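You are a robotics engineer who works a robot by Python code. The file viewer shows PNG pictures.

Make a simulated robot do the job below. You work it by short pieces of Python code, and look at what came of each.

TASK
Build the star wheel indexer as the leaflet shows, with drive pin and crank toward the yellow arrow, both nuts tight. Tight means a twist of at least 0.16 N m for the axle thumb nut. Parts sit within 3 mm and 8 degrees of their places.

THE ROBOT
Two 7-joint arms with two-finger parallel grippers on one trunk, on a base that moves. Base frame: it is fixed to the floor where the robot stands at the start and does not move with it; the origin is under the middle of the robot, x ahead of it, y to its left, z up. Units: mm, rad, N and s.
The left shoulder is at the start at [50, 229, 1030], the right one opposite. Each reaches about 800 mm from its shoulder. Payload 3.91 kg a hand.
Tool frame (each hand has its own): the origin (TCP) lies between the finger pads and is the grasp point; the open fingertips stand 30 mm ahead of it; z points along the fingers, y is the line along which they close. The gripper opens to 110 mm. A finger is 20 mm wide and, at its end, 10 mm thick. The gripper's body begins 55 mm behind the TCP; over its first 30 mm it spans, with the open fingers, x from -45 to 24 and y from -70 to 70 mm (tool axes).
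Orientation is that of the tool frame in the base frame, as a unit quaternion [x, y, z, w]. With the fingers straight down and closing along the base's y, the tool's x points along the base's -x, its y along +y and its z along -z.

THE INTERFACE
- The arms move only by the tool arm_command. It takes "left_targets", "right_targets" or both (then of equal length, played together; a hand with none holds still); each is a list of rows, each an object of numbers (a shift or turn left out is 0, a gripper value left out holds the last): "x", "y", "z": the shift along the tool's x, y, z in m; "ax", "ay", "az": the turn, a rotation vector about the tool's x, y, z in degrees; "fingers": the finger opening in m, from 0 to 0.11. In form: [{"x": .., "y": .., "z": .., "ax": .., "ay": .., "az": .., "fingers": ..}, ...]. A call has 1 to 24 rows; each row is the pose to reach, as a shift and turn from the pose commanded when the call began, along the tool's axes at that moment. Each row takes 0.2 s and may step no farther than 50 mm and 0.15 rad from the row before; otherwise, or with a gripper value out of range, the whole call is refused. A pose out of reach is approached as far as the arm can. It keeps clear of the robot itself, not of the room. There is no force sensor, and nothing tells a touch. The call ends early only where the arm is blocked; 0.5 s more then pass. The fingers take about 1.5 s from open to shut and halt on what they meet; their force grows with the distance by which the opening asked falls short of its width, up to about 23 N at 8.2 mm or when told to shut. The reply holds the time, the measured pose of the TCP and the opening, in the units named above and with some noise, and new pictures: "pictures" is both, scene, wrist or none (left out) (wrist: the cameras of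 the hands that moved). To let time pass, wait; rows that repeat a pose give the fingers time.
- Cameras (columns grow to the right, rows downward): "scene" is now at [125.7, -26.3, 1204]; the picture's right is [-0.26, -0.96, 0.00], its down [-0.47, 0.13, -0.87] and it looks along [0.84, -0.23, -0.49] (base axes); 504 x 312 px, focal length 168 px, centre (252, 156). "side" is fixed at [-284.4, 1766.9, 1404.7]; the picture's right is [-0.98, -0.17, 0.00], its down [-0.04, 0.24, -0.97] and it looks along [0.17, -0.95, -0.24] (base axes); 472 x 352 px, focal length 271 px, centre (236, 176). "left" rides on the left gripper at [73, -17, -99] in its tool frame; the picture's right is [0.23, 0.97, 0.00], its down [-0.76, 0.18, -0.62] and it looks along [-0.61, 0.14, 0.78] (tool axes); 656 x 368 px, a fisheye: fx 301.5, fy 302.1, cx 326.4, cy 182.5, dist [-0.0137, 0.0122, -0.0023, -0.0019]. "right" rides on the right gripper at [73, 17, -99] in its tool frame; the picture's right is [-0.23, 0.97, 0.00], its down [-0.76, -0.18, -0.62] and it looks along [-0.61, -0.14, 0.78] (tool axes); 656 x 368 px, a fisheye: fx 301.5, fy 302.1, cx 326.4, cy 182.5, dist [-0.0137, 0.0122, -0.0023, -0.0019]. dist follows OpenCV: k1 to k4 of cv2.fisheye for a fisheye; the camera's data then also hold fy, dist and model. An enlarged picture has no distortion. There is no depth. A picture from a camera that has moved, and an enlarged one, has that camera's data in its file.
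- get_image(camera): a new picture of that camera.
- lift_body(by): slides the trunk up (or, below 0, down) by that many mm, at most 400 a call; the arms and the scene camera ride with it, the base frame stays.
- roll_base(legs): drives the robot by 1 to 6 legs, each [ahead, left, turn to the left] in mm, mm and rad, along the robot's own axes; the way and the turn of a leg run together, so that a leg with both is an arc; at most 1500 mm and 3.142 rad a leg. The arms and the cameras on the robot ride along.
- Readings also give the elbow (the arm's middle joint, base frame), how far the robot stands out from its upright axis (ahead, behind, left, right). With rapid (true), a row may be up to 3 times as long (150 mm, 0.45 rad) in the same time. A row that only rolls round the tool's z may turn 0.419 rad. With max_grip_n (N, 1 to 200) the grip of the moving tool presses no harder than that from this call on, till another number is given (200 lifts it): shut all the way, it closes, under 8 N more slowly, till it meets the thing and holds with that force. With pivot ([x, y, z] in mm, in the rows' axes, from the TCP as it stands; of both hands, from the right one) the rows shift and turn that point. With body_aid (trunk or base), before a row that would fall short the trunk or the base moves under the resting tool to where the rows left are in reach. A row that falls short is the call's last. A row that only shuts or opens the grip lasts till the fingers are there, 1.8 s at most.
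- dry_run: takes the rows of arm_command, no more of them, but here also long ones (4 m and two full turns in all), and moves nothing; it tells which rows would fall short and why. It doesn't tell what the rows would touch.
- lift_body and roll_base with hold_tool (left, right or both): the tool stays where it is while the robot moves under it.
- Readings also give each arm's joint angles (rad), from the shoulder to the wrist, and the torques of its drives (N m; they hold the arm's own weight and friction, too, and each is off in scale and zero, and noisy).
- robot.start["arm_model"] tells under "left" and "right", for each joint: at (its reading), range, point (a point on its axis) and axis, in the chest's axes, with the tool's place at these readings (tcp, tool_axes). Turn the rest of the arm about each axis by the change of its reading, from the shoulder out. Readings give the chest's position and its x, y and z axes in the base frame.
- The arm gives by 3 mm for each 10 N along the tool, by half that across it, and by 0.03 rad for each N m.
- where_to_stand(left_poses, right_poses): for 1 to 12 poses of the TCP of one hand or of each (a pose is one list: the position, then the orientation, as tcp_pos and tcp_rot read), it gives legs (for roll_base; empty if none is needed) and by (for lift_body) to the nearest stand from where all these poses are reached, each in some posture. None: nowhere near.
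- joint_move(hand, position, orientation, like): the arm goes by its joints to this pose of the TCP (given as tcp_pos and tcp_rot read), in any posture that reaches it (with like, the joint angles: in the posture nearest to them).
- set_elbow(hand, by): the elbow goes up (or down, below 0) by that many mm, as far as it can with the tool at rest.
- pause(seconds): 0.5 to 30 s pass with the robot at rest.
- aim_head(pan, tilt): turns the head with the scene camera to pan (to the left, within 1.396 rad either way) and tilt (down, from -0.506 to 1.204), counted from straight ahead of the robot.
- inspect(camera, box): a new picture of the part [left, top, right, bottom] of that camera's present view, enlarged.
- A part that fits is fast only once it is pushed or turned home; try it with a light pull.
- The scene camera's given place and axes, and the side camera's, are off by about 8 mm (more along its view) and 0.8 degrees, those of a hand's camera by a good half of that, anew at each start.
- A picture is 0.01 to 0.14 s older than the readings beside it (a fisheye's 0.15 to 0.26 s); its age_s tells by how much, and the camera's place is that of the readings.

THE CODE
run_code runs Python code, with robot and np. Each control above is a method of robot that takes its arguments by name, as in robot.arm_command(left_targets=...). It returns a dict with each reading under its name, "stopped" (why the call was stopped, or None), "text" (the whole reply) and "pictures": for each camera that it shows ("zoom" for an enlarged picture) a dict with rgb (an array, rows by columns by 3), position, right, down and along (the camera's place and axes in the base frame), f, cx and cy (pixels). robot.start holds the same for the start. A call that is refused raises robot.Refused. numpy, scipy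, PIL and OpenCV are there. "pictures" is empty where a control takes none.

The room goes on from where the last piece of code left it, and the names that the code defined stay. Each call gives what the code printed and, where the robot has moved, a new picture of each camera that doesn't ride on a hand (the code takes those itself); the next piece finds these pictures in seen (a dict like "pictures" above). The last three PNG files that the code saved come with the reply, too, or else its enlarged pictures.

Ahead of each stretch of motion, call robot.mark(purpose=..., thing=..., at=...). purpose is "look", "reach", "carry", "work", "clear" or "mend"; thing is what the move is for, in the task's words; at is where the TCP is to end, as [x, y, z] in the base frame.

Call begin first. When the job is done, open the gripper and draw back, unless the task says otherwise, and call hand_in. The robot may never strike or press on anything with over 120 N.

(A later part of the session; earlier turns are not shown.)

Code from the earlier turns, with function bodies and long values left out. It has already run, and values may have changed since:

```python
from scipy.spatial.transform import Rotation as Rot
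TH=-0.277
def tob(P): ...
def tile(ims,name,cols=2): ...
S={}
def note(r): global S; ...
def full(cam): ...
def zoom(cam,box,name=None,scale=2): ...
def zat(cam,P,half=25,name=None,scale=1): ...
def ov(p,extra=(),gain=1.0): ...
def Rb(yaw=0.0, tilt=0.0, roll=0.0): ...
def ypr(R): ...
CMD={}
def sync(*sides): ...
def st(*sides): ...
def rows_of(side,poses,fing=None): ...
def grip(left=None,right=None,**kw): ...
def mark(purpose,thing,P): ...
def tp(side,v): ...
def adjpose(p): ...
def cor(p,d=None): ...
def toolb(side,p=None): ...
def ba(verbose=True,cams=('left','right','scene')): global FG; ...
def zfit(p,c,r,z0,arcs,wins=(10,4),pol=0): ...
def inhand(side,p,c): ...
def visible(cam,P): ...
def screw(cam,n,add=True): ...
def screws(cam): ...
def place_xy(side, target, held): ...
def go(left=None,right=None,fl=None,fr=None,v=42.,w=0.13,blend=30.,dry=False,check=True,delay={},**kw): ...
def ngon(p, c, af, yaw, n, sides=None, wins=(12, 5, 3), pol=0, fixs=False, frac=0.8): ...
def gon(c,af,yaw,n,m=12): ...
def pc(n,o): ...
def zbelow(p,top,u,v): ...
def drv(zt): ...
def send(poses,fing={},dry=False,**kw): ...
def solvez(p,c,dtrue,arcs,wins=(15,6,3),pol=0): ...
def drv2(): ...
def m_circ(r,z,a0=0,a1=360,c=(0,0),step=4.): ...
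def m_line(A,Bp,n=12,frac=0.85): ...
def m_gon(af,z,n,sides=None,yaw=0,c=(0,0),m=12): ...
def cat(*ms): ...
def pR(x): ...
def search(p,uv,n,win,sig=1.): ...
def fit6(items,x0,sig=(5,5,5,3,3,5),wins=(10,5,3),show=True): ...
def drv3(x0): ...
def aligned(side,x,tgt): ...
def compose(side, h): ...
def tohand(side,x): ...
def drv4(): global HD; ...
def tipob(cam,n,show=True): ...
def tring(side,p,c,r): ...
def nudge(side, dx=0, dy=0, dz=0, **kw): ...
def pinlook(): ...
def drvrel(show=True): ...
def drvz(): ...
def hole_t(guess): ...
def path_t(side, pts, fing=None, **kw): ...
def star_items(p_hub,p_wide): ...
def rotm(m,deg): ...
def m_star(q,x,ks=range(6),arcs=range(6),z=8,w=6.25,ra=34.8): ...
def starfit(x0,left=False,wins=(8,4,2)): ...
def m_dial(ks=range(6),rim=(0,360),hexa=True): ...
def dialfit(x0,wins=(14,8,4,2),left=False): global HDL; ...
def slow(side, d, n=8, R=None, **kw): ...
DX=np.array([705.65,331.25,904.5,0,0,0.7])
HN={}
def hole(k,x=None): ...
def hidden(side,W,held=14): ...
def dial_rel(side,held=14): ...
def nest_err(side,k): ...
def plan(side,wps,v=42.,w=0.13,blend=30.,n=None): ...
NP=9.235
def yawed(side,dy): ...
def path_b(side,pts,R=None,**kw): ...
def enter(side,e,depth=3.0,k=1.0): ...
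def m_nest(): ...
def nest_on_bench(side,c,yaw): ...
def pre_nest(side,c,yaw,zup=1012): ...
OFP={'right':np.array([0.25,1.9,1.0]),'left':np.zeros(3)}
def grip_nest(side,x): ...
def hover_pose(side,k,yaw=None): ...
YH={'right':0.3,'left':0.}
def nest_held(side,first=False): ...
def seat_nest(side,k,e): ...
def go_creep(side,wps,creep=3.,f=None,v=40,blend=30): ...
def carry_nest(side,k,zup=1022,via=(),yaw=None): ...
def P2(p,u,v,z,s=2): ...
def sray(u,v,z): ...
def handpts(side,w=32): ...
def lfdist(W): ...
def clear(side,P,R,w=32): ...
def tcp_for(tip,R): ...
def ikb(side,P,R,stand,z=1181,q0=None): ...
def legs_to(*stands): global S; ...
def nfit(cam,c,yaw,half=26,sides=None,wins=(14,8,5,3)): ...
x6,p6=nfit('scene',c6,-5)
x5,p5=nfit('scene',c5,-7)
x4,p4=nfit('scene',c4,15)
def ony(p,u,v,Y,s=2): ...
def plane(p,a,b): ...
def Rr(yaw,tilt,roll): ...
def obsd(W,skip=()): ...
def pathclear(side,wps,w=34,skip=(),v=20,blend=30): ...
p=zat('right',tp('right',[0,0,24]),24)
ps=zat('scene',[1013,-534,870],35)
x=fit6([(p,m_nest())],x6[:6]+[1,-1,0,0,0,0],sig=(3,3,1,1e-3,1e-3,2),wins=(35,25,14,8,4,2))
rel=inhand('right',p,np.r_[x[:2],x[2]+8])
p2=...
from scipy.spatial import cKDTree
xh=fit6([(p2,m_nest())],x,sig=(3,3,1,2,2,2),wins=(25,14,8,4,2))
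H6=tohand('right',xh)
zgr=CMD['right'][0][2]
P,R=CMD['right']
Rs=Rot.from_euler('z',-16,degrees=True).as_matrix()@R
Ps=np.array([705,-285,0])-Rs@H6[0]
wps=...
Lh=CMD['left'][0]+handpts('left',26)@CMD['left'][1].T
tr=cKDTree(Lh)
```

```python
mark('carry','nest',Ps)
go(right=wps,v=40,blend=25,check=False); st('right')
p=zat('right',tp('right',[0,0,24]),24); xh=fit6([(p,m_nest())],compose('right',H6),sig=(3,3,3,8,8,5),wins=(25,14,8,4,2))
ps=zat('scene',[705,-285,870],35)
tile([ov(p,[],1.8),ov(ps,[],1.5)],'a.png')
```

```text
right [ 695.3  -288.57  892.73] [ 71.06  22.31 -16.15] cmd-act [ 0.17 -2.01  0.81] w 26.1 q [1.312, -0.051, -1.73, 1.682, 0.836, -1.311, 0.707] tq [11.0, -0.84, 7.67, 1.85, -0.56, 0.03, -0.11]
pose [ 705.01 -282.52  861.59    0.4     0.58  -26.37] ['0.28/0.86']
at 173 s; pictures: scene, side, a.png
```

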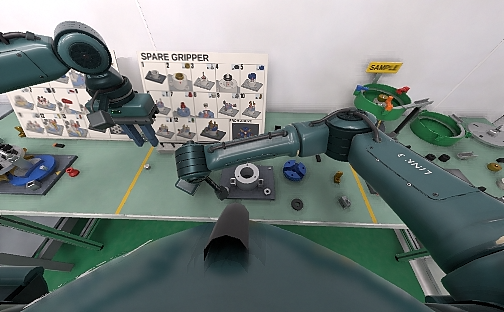

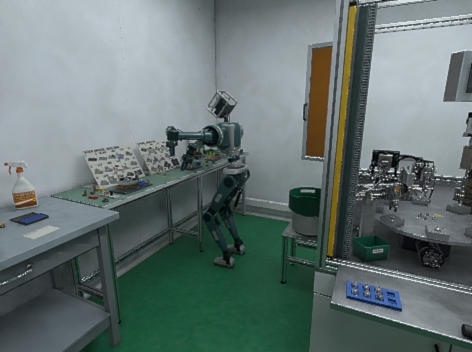

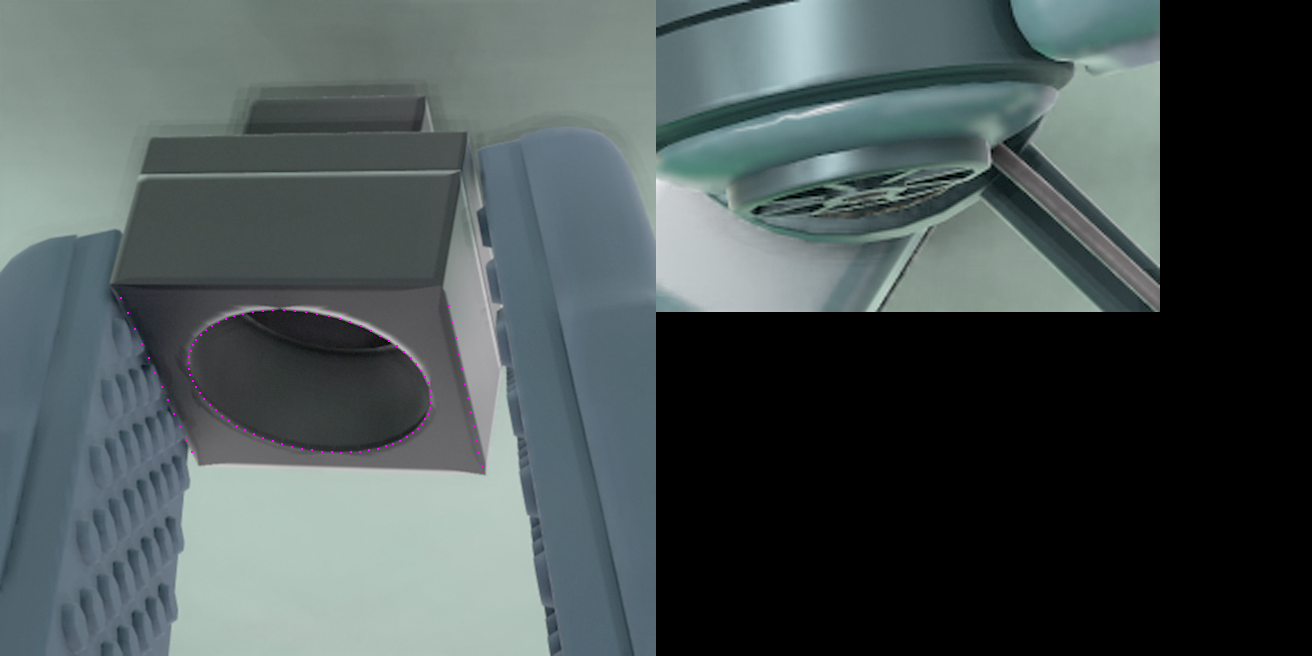

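```python
slow('right',[0,0,-3.7],3); mark('clear','nest',CMD['right'][0]+[0,0,60]); grip(right=32,max_grip_n=200)
p=zat('right',tp('right',[0,0,24]),24); N6=fit6([(p,m_nest())],np.r_[xh[:2],858,0,0,xh[5]],sig=(3,3,1,2,2,5),wins=(25,14,8,4,2))
P,R=CMD['right']; R5=Rb(83,12); C5=np.array([947.3,-546.5,866]); P5=C5-R5@[0,0,26.3]+[0,0,1.2]; pre5=P5-R5@[0,0,22]
wps=[(P-R@[0,0,40],None),([P[0]-5,P[1]-45,985],None),([800,-530,990],None),(P5-R5@[0,0,85]+[-25,0,0],R5),(P5-R5@[0,0,50],None),(pre5,None)]
pathclear('right',wps,33,skip=('n5',))
print('to left hand',min(tr.query(P_+handpts('right',33)@R_.T)[0].min() for P_,R_ in plan('right',wps,20,.06,30,plan('right',wps,20,.06,30))))
if abs(N6[3])<3 and abs(N6[4])<3:
    mark('reach','nest',P5); go(right=wps,v=42,blend=25,check=False); st('right')
    x5h,p=nest_on_bench('right',x5[:2],x5[5]); print(inhand('right',p,np.r_[x5h[:2],x5h[2]+8]))
tile([ov(p,[],1.8)],'a.png')
```

```text
pose [ 703.8  -284.26  860.3     4.33   -0.15  -23.06] ['0.43/0.66']
leaflet 30.0 wall 52.5 obst (20.1, 'gplate') lowest 858.4
to left hand 64.46008021486658
at 175 s; pictures: scene, side, a.png
```

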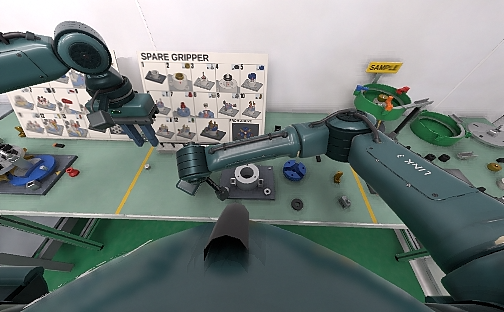

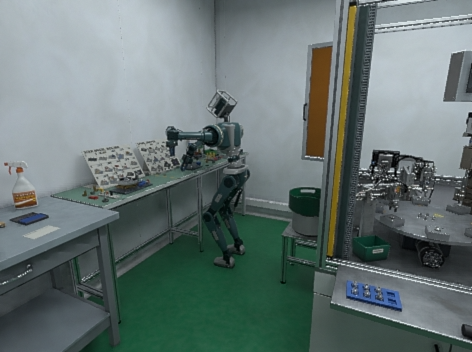

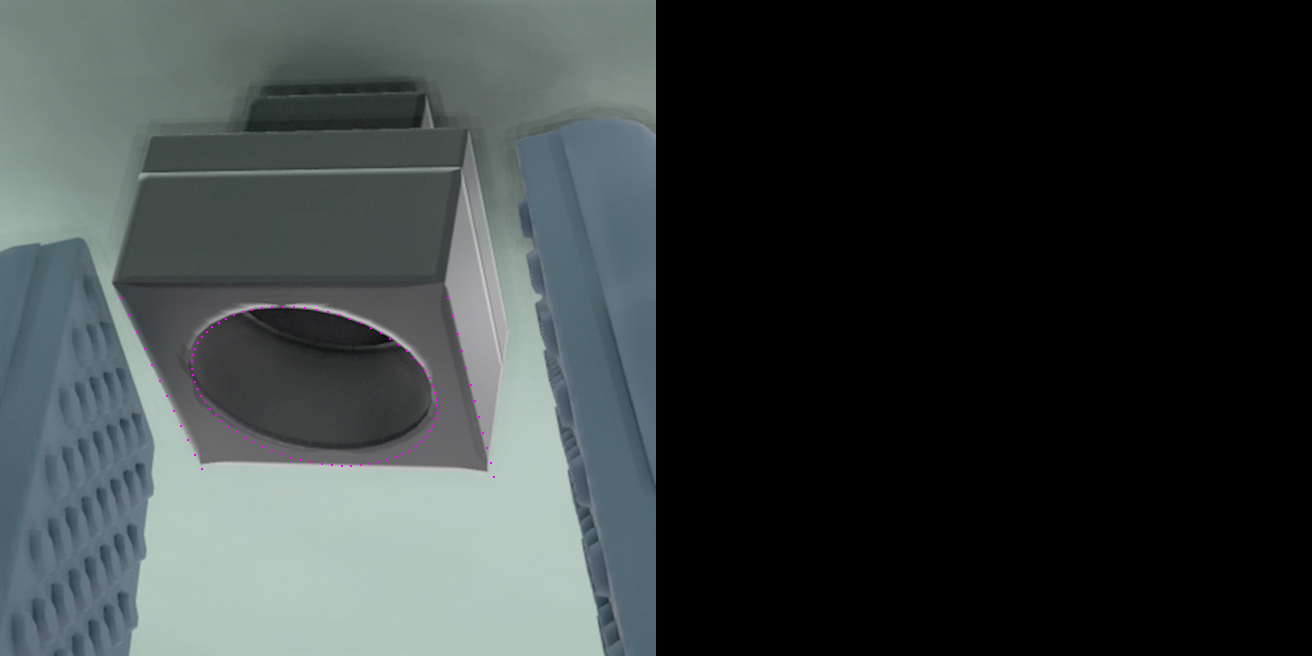

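```python
p['ov']=[]; N6=fit6([(p,m_nest())],compose('right',H6),sig=(3,3,1,1e-3,1e-3,5),wins=(8,4,2))
mark('reach','nest',P5); go(right=wps,v=42,blend=25,check=False); st('right')
x5h,p=nest_on_bench('right',x5[:2],x5[5]); print(inhand('right',p,np.r_[x5h[:2],x5h[2]+8]))
tile([ov(p,[],1.8)],'a.png')
```

```text
pose [ 704.87 -284.45  858.71    0.25    0.59  -24.71] ['0.35/0.90']
right [ 945.86 -556.7   914.1 ] [83.1  11.99  0.05] cmd-act [0.22 0.23 0.35] w 31.8 q [1.417, 0.297, -1.539, 0.822, 1.639, -1.332, -0.915] tq [15.42, 0.64, 5.87, 0.43, 0.05, 0.05, -0.16]
pose [ 947.59 -546.51  857.67   -0.     -0.     -7.04] ['0.13/0.92']
[-0.05 -0.55 49.51]
at 179 s; pictures: scene, side, a.png
```

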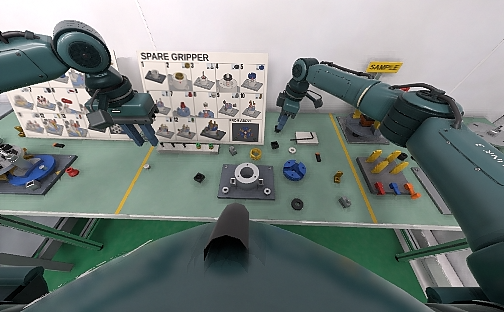

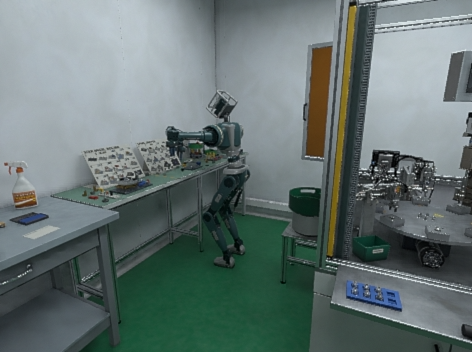

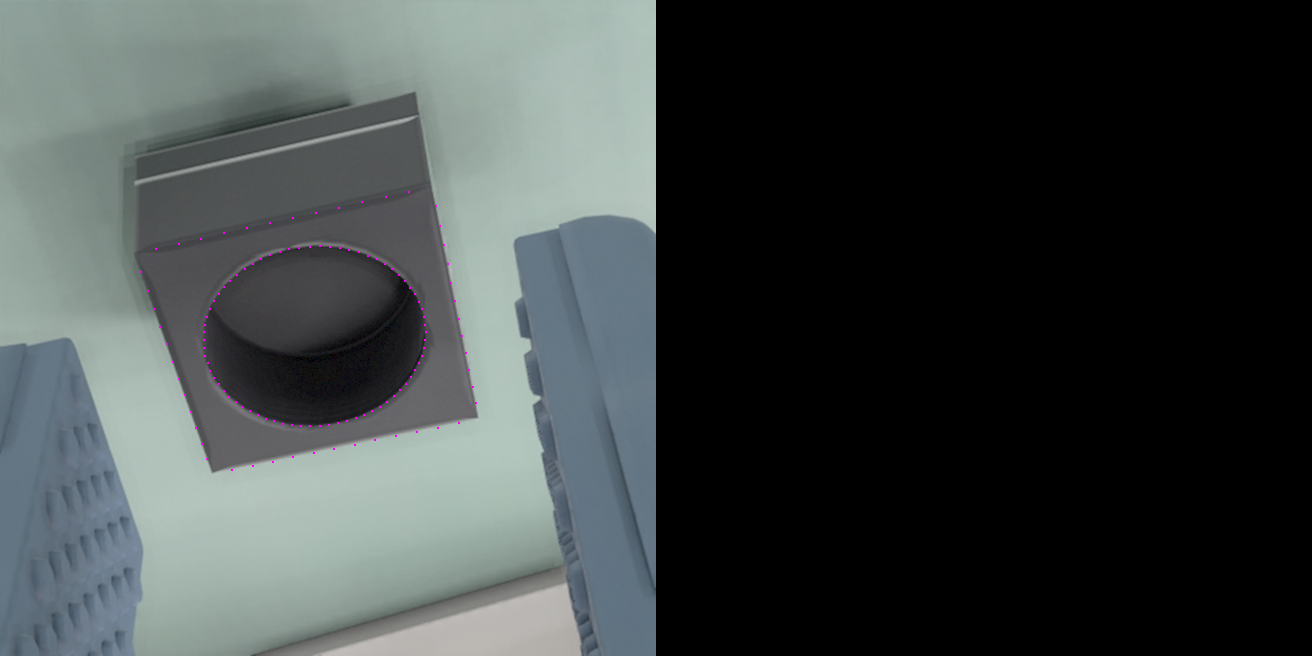

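```python
def grip_nest2(side,x,p,zt=26.3):
    rel=inhand(side,p,np.r_[x[:2],x[2]+8]); P,R=CMD[side]; d=rel-[0,0,zt]; dy=(x[5]-ypr(toolb(side,p)[1])[0]+45)%90-45; R2=yawed(side,dy)
    C=P+R@rel; T=C-R2@[0,0,zt]
    go(**{side:[(T-R2@[0,0,d[2]*0.65],R2),(T,None)]},v=9,blend=4,check=False); grip(**{side:0}); st(side)
    p=zat(side,tp(side,[0,0,24]),20); x0=np.r_[x]; 
    x=fit6([(p,cat(m_circ(NP,13.8,step=5),rotm(m_gon(23.9,13.8,4,(0,),m=12),90*round((ypr(R2)[0]-x[5])/90))))],x0,sig=(3,3,1,0.02,0.02,1e-3),wins=(24,12,6,3,2))
    x[5]+=90*round((ypr(R2)[0]-x[5])/90); HN[side]=tohand(side,x); print('in hand',HN[side][0],x[5]-ypr(toolb(side)[1])[0]); return x,p
xr,p=grip_nest2('right',x5h,p); tile([ov(p,[],1.8)],'a.png')
```

```text
right [ 947.16 -551.2   891.12] [83.03 11.93  0.06] cmd-act [ 0.04 -0.5   0.62] w 23.5 q [1.377, 0.258, -1.538, 0.763, 1.623, -1.299, -0.939] tq [16.03, 0.31, 5.3, 0.77, 0.11, -0.04, -0.11]
pose [ 947.77 -546.29  858.6    -0.      0.     -7.04] ['0.28/0.93']
in hand [ 1.88 -0.04 32.85] -0.07184685575886363
at 181 s; pictures: scene, side, a.png
```

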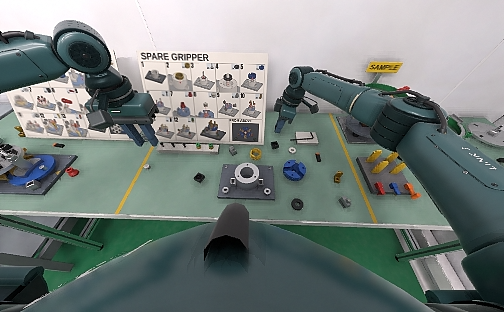

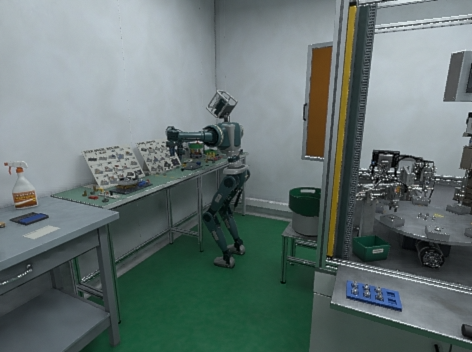

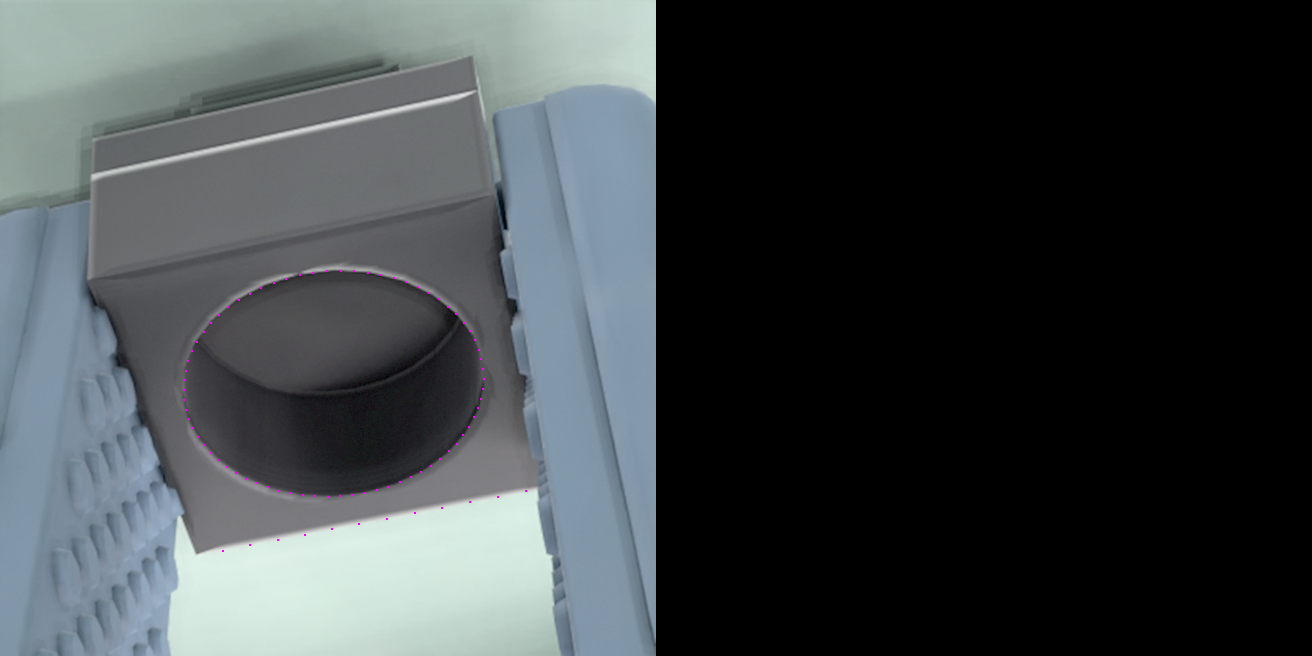

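```python
def pair(left,right,v=42,blend=30,delay={},wl=33,wr=33):
    W={'left':left,'right':right}; n=max(plan(s,x,v,.13,blend)+delay.get(s,0) for s,x in W.items() if x)
    poses={s:([CMD[s]]*delay.get(s,0)+plan(s,x,v,.13,blend,n-delay.get(s,0)) if x else [CMD[s]]*n) for s,x in W.items()}
    Hl=handpts('left',wl); Hr=handpts('right',wr)
    d=[cKDTree(a[0]+Hl@a[1].T).query(b[0]+Hr@b[1].T)[0].min() for a,b in zip(poses['left'],poses['right'])]
    print('rows',n,'hand-hand %.0f'%min(d)); return min(d)
P,R=CMD['right']; wr=[(P-R@[0,0,60],None),([870,-640,1010],None),([700,-690,1035],Rb(5,12))]
R4=Rb(15.8,8); C4=np.array([857,-529.7,866]); P4=C4-R4@[0,0,26.3]; pre4=P4-R4@[0,0,22]
wl=[([790,-480,1025],R4),(P4-R4@[0,0,75],None),(pre4,None)]
pathclear('right',wr,24,skip=('n5',)); pathclear('left',wl+[(P4,None)],33,skip=('n4','n5'))
if pair(wl,wr,delay={'left':3})>40:
    print(robot.dry_run(left_targets=rows_of('left',plan('left',wl,42,.13,30,plan('left',wl))))['text'])
    mark('reach','nest',P4); go(left=wl,right=wr,fl=(32,0.3),delay={'left':3},check=False); st('left','right')
    x4h,p=nest_on_bench('left',x4[:2],x4[5]); print(inhand('left',p,np.r_[x4h[:2],x4h[2]+8]))
    tile([ov(p,[],1.8)],'a.png')
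```

```text
leaflet 25.4 wall 51.5 obst (51.3, 'block') lowest 866.8
leaflet 14.3 wall 165.4 obst (35.2, 'spring') lowest 860.8
rows 19 hand-hand 17
at 181 s; pictures: none, as the robot has not moved
```

```python
wr=[(P-R@[0,0,60],None),([870,-665,1010],None),([700,-735,1035],Rb(5,12))]
pathclear('right',wr,24,skip=('n5',))
if pair(wl,wr,delay={'left':4})>40:
    print(robot.dry_run(left_targets=rows_of('left',plan('left',wl,42,.13,30,plan('left',wl))))['text'])
    mark('reach','nest',P4); go(left=wl,right=wr,fl=(32,0.3),delay={'left':4},check=False); st('left','right')
    x4h,p=nest_on_bench('left',x4[:2],x4[5]); print(inhand('left',p,np.r_[x4h[:2],x4h[2]+8]))
    tile([ov(p,[],1.8)],'a.png')
```

```text
leaflet 25.3 wall 51.5 obst (51.3, 'block') lowest 866.8
rows 20 hand-hand 54
every row is in reach
left [ 850.19 -532.23  914.3 ] [15.61  8.11  0.05] cmd-act [ 0.34  0.7  -0.47] w 31.7 q [1.466, -0.201, -1.716, 0.887, 1.429, -1.379, 1.353] tq [13.06, 1.07, 4.45, -0.65, -0.09, 0.08, 0.15]
right [ 700.19 -734.26 1034.28] [ 5.25 12.1   0.02] cmd-act [-0.19 -0.74  0.72] w 23.4 q [1.587, 1.353, -1.45, 2.281, 1.501, -1.536, 0.874] tq [6.76, 0.8, 6.85, -0.5, -0.23, 0.08, -0.18]
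pose [ 857.35 -529.54  859.61   -0.      0.     16.33] ['0.19/0.88']
[-0.96  0.62 47.3 ]
at 185 s; pictures: scene, side, a.png
```

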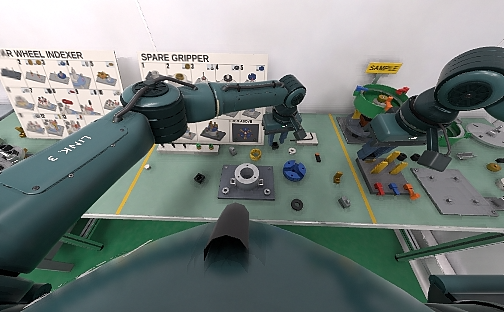

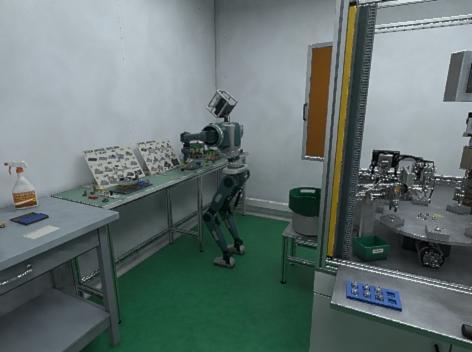

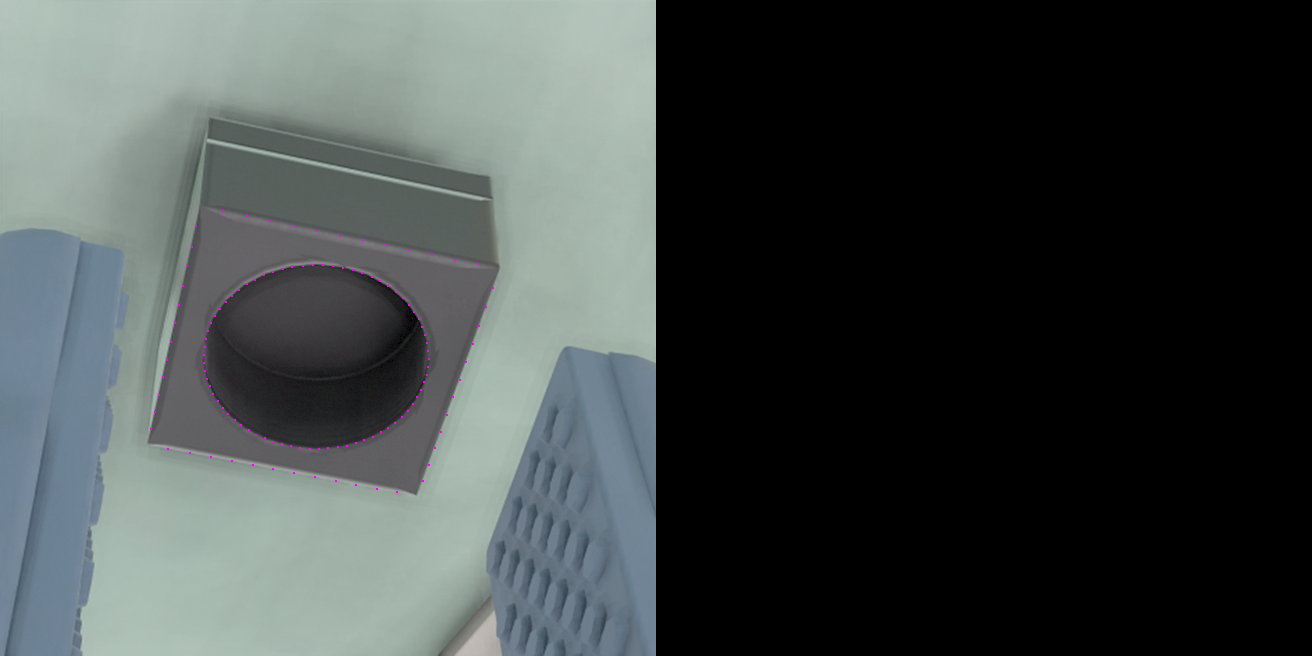

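```python
xl,p=grip_nest2('left',x4h,p); tile([ov(p,[],1.8)],'a.png')
```

```text
left [ 853.13 -529.1   893.99] [16.59  8.07  0.14] cmd-act [ 0.97 -0.82 -0.82] w 23.2 q [1.426, -0.218, -1.726, 0.834, 1.408, -1.353, 1.346] tq [13.69, -0.13, 3.95, -0.69, -0.06, 0.0, 0.14]
pose [ 856.14 -528.21  859.     -0.      0.     16.33] ['0.21/0.85']
in hand [ 1.81 -0.1  35.09] -0.2534189708183092
at 187 s; pictures: scene, side, a.png
```

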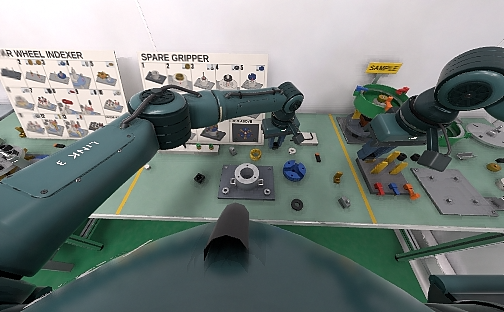

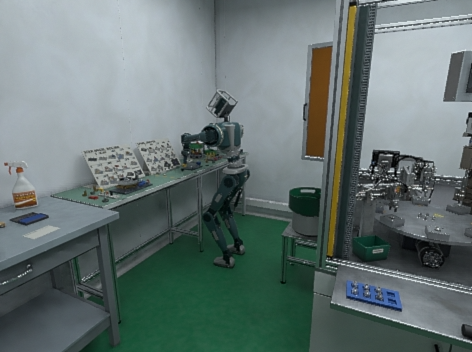

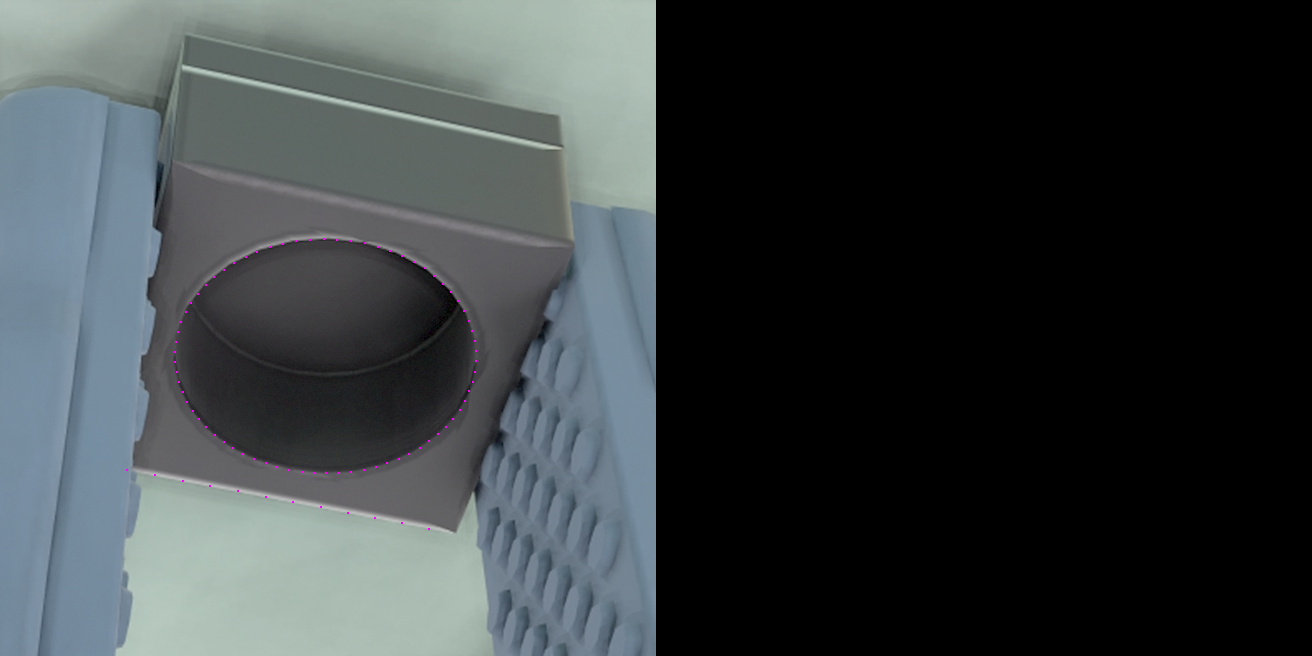

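```python
def later(P,R,stand):
    # pose now that becomes (P,R) once the robot is at stand
    x,y,h=S['robot x, y, heading']; c=tob([x,y,0]); dh=(h-TH)-np.radians(stand[2]); Rz=Rot.from_euler('z',dh).as_matrix()
    return c+Rz@(np.array(P,float)-[stand[0],stand[1],0]),Rz@R
def hover2(side,k,yaw,up=3.5):
    hp,hR=HN[side]; R=Rot.from_euler('z',yaw,degrees=True).as_matrix()@hR.T
    return hole(k)+[0,0,7.5+up]-R@hp+OFP[side],R
MAIN=(347,293,-1.0)
T1,R1=hover2('left',1,-29.3); print(T1,ypr(R1))
Pn,Rn=later([T1[0],T1[1],1022],R1,MAIN); P,R=CMD['left']
wl=[(P-R@[0,0,60],None),([800,-500,1015],None),(Pn,Rn)]
pathclear('left',wl,24,skip=('n4','n5')); pair(wl,None)
mark('carry','nest',T1); go(left=wl,check=False); st('left')
L=legs_to((311,-110,0),MAIN); print(L)
r=note(robot.roll_base(legs=L)); sync(); print(r['robot x, y, heading'],tob(r['chest position']))
st('left','right')
tile([full('left'),full('right')],'a.png',1)
```

```text
[726.41 374.64 958.49] [-29.05   8.07   0.14]
leaflet 19.3 wall 164.9 obst (40.3, 'spring') lowest 868.6
rows 14 hand-hand 72
left [ 690.37 -346.54 1023.38] [-25.71   7.85   0.04] cmd-act [ 1.08 -0.13 -1.38] w 23.2 q [1.707, 0.648, -1.609, 2.136, 1.569, -1.475, 1.007] tq [9.83, 0.64, 5.43, -1.54, -0.08, -0.05, 0.2]
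[[0.4499498210860686, 340.04815513433175, -0.040000000000000036], [32.482247700333126, 403.30392914507314, -0.01745329251994332]]
[416.0, 190.0, -0.291] [ 349.35  296.44 1180.7 ]
left [ 725.71  380.15 1021.16] [-28.55   7.86   0.02] cmd-act [0. 0. 0.] w 23.2 q [1.705, 0.648, -1.611, 2.135, 1.567, -1.475, 1.007] tq [10.58, 0.73, 5.38, -1.33, -0.05, -0.03, 0.13]
right [ 713.82   -8.19 1034.  ] [ 2.28 12.08 -0.04] cmd-act [0. 0. 0.] w 23.4 q [1.593, 1.353, -1.443, 2.279, 1.51, -1.545, 0.871] tq [6.66, 0.58, 6.71, -0.53, -0.17, 0.09, -0.2]
at 197 s; pictures: scene, side, a.png
```

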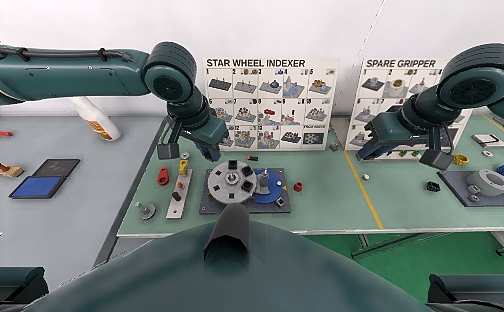

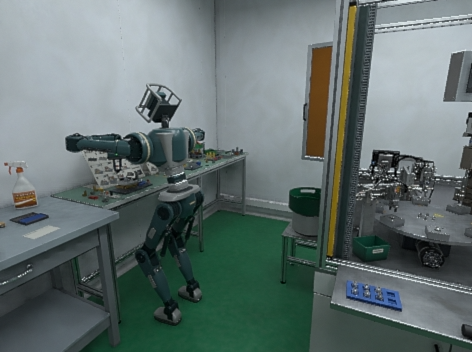

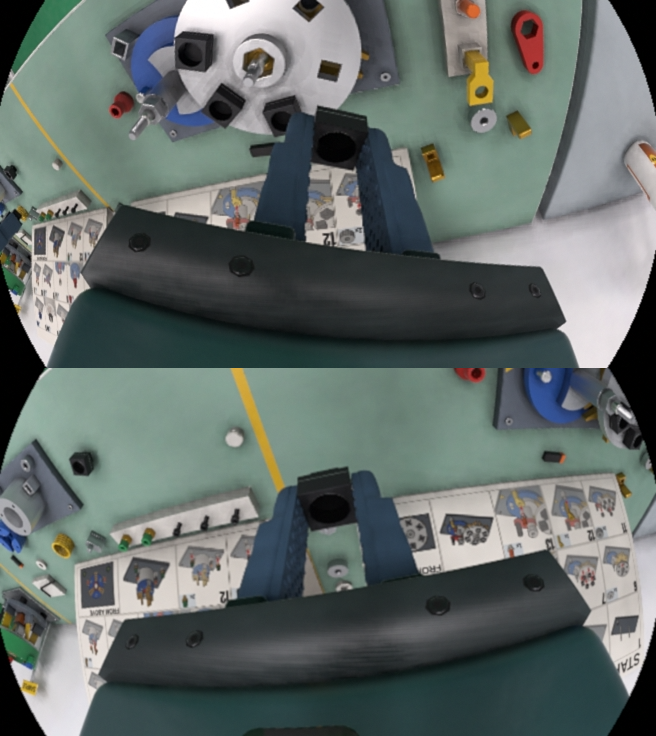

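```python
p=zat('left',[705.6,331,912],78); xd=fit6([(p,m_dial([1,2,3],(60,300),False))],DX,sig=(3,3,3,.3,.3,2),wins=(14,8,4,2))
tipob('left','ax1'); tipob('left','ax2')
tile([ov(p)],'a.png',1)
zoom('scene',[225,92,335,152],'b.png',2); zoom('scene',[280,120,330,152],'c.png',2);
```

```text
pose [705.42 331.21 904.16   0.09   0.05   0.65] ['0.15/0.92']
left ax1 off [-0.43 -0.1   0.  ] 5.9 1.0 True
left ax2 off [-0.49 -0.22  0.  ] 5.92 1.0 True
at 197 s; pictures: a.png, b.png, c.png
```

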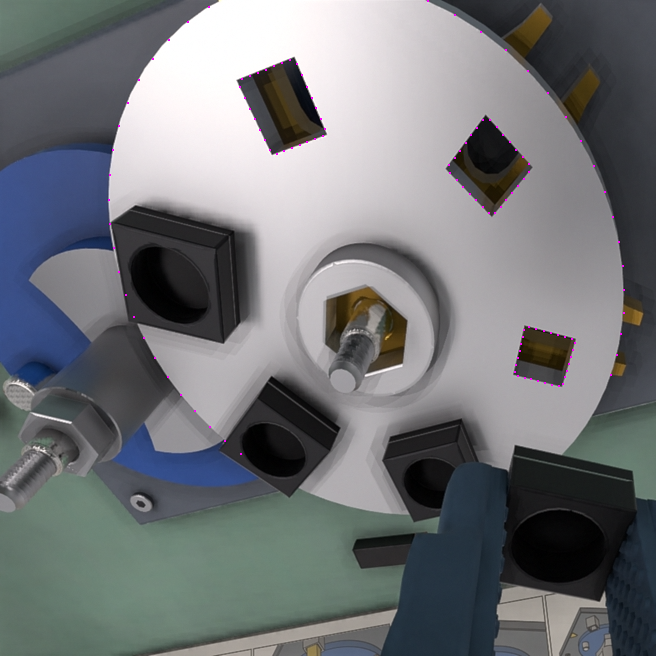

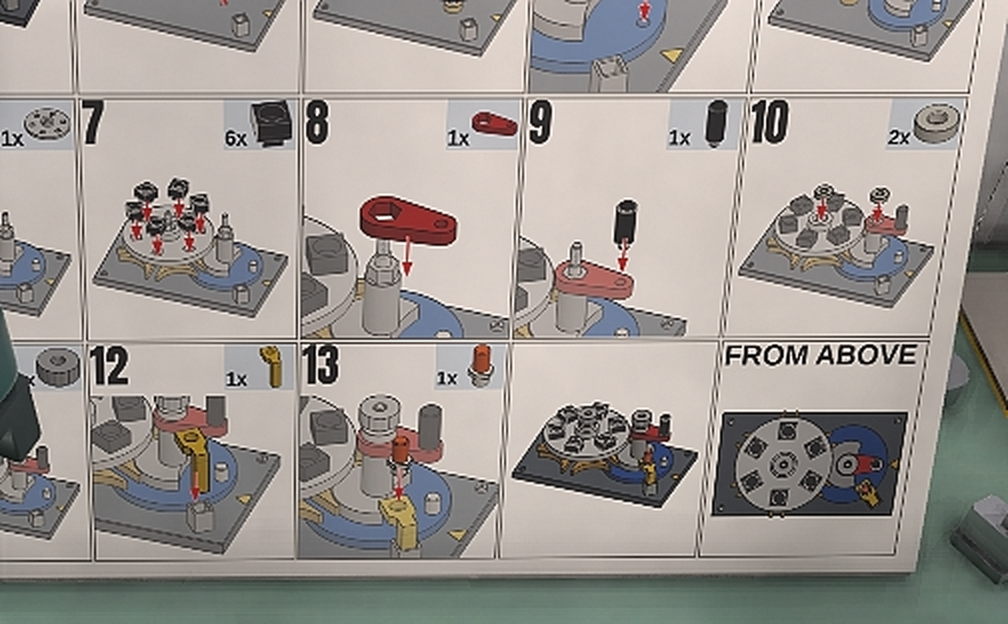

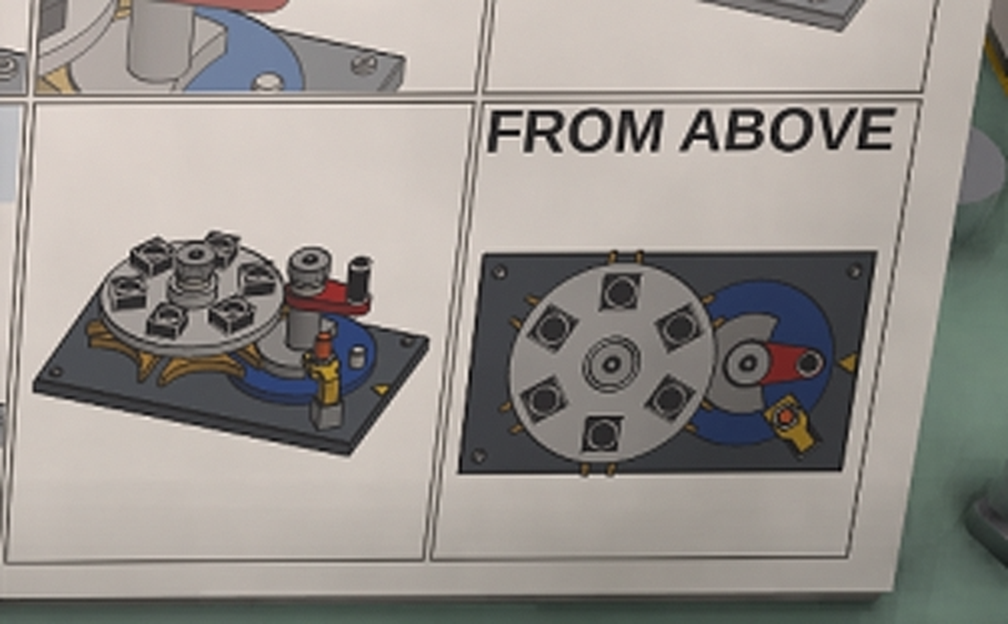

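```python
YH['left']=-0.2; YH['right']=0.15
T1,R1=hover2('left',1,-29.3); mark('carry','nest',T1)
go_creep('left',[(T1+[0,0,35],R1),(T1,None)],v=30); st('left'); e,dy=nest_err('left',1)
```

```text
11 rows
left [726.97 375.1  960.44] [-29.05   8.23   0.25] cmd-act [-0.56 -0.46 -1.94] w 23.2 q [1.583, 0.621, -1.698, 2.128, 1.388, -1.393, 1.033] tq [10.47, 0.97, 5.64, -0.31, -0.07, 0.04, 0.19]
 nest in hand [ 1.82 -0.11 35.07]
pose [706.   332.04 905.59   0.07   0.1    0.64] ['0.21/0.99']
 >> to hole [-0.28  0.28 -4.38] dyaw -0.11 tilt [-0.05 -0.29]
at 200 s; pictures: scene, side, a.png
```

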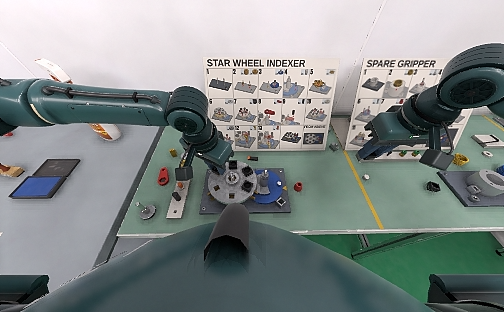

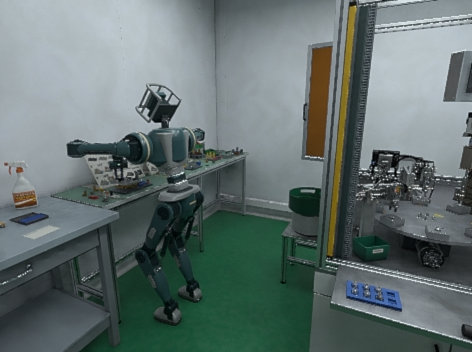

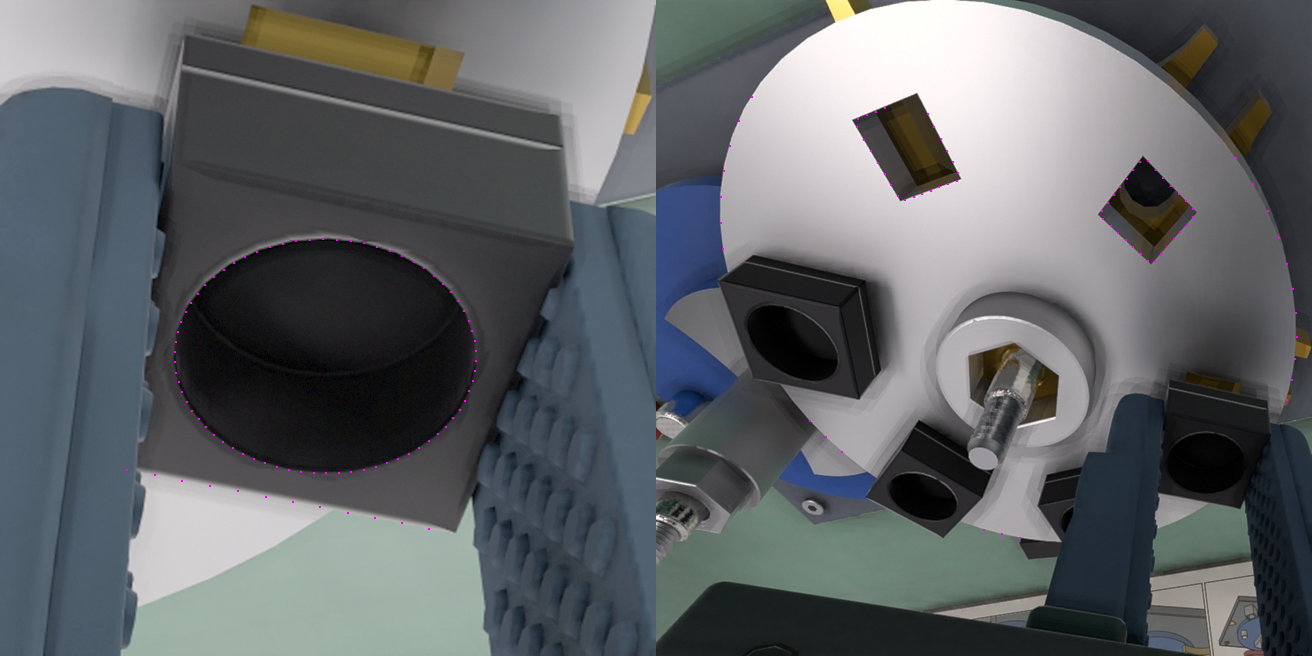

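```python
enter('left',e,depth=1.8); st('left'); e,dy=nest_err('left',1)
```

```text
left [725.18 375.76 952.9 ] [-29.05   8.12   0.17] cmd-act [ 0.95 -0.83 -0.58] w 23.2 q [1.569, 0.623, -1.707, 2.126, 1.372, -1.384, 1.033] tq [10.17, 1.13, 5.43, -0.47, -0.24, -0.05, 0.15]
 nest in hand [ 1.8  -0.11 35.11]
pose [704.34 332.03 903.39   0.09   0.19   0.63] ['0.22/0.99']
 >> to hole [-0.06 -0.36  0.99] dyaw -0.12 tilt [-0.09 -0.25]
at 201 s; pictures: scene, side, a.png
```

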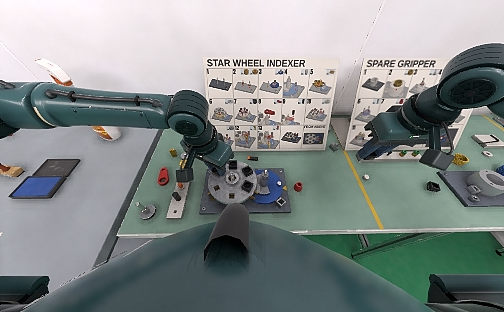

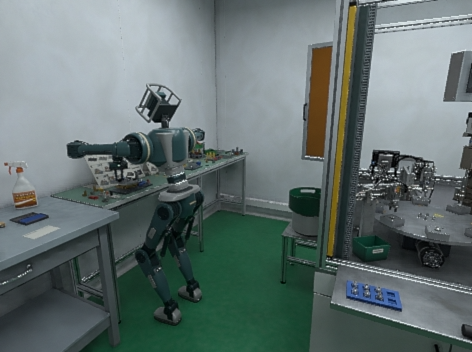

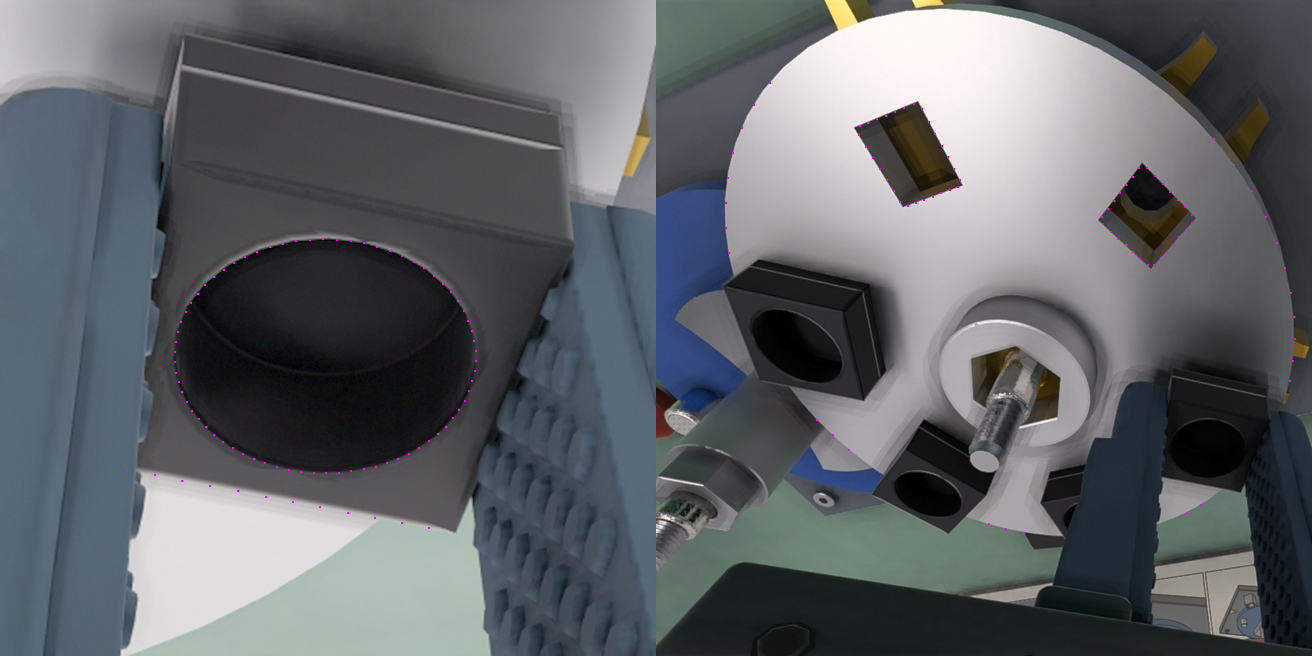

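```python
slow('left',[e[0]*.7,e[1]*.7,-1.5],3); st('left'); e,dy=nest_err('left',1)
```

```text
left [726.34 375.7  951.59] [-29.09   8.21   0.23] cmd-act [-0.26 -1.02 -0.77] w 23.2 q [1.567, 0.623, -1.71, 2.126, 1.367, -1.382, 1.035] tq [10.33, 1.08, 5.54, -0.18, -0.08, 0.02, 0.16]
 nest in hand [ 1.79 -0.11 35.12]
pose [705.59 331.97 904.46   0.08   0.09   0.6 ] ['0.21/0.99']
 >> to hole [-0.05 -0.37  3.41] dyaw -0.12 tilt [-0.07 -0.25]
at 202 s; pictures: scene, side, a.png
```

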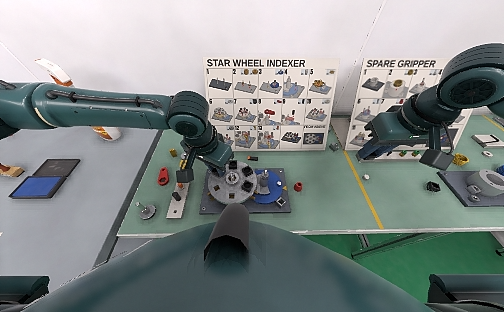

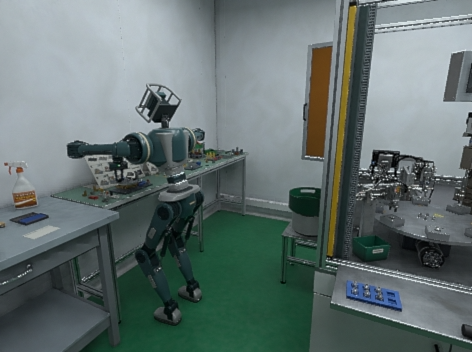

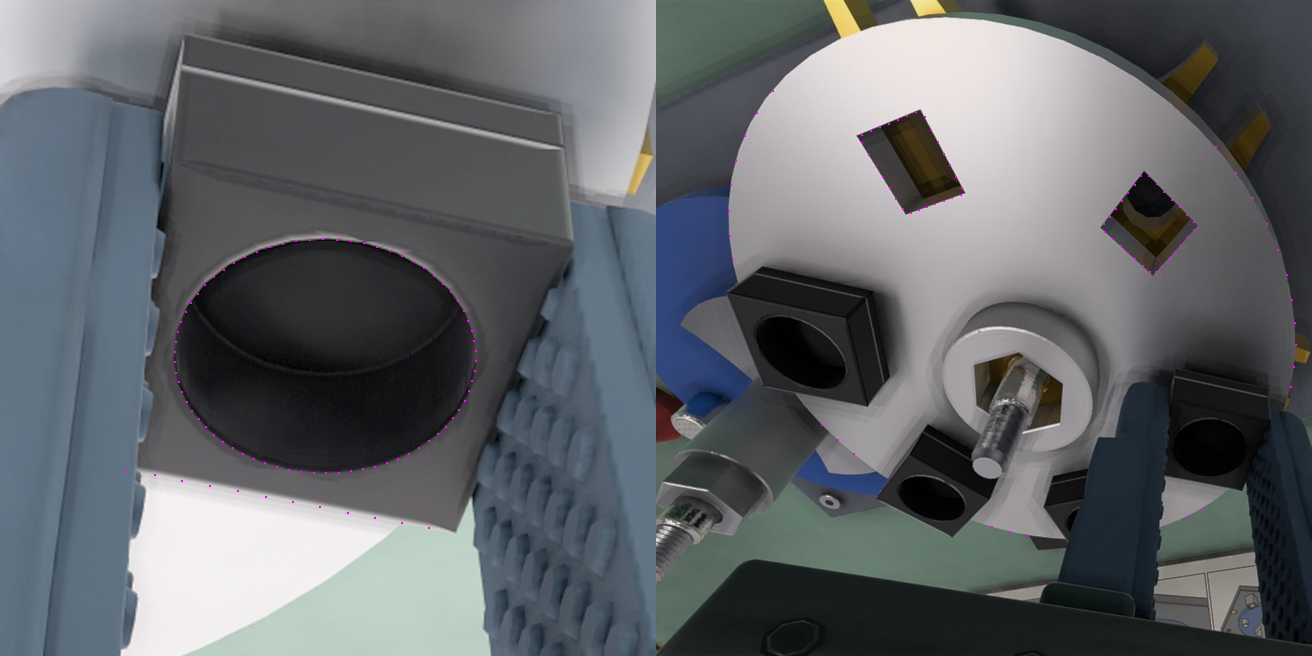

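```python
seat_nest('left',1,e)
P,R=CMD['left']; wl=[(P+[0,0,72],None),([755,560,1020],Rb(12))]
T2,R2=hover2('right',2,30.7); print(T2,ypr(R2))
wr=[([T2[0],T2[1]-60,1022],R2),([T2[0],T2[1],1015],None),(T2+[0,0,30],None)]
pair(wl,wr,delay={'right':1})
print(*ikb('right',T2,R2,(349,296,-0.8),1181))
```

```text
pose [705.04 332.04 903.98   0.04   0.12   0.58] ['0.22/0.99']
seated nest - hole [ 0.21 -0.52  0.01]
[677.29 371.39 956.63] [30.77 11.93  0.06]
rows 15 hand-hand 52
[ 1.62  0.06 -1.74  1.93  1.35 -1.35  1.35] 0.0 0.47 [ 706.   62. 1193.]
at 203 s; pictures: scene, side, 1795_zoom.png, 1798_zoom.png
```

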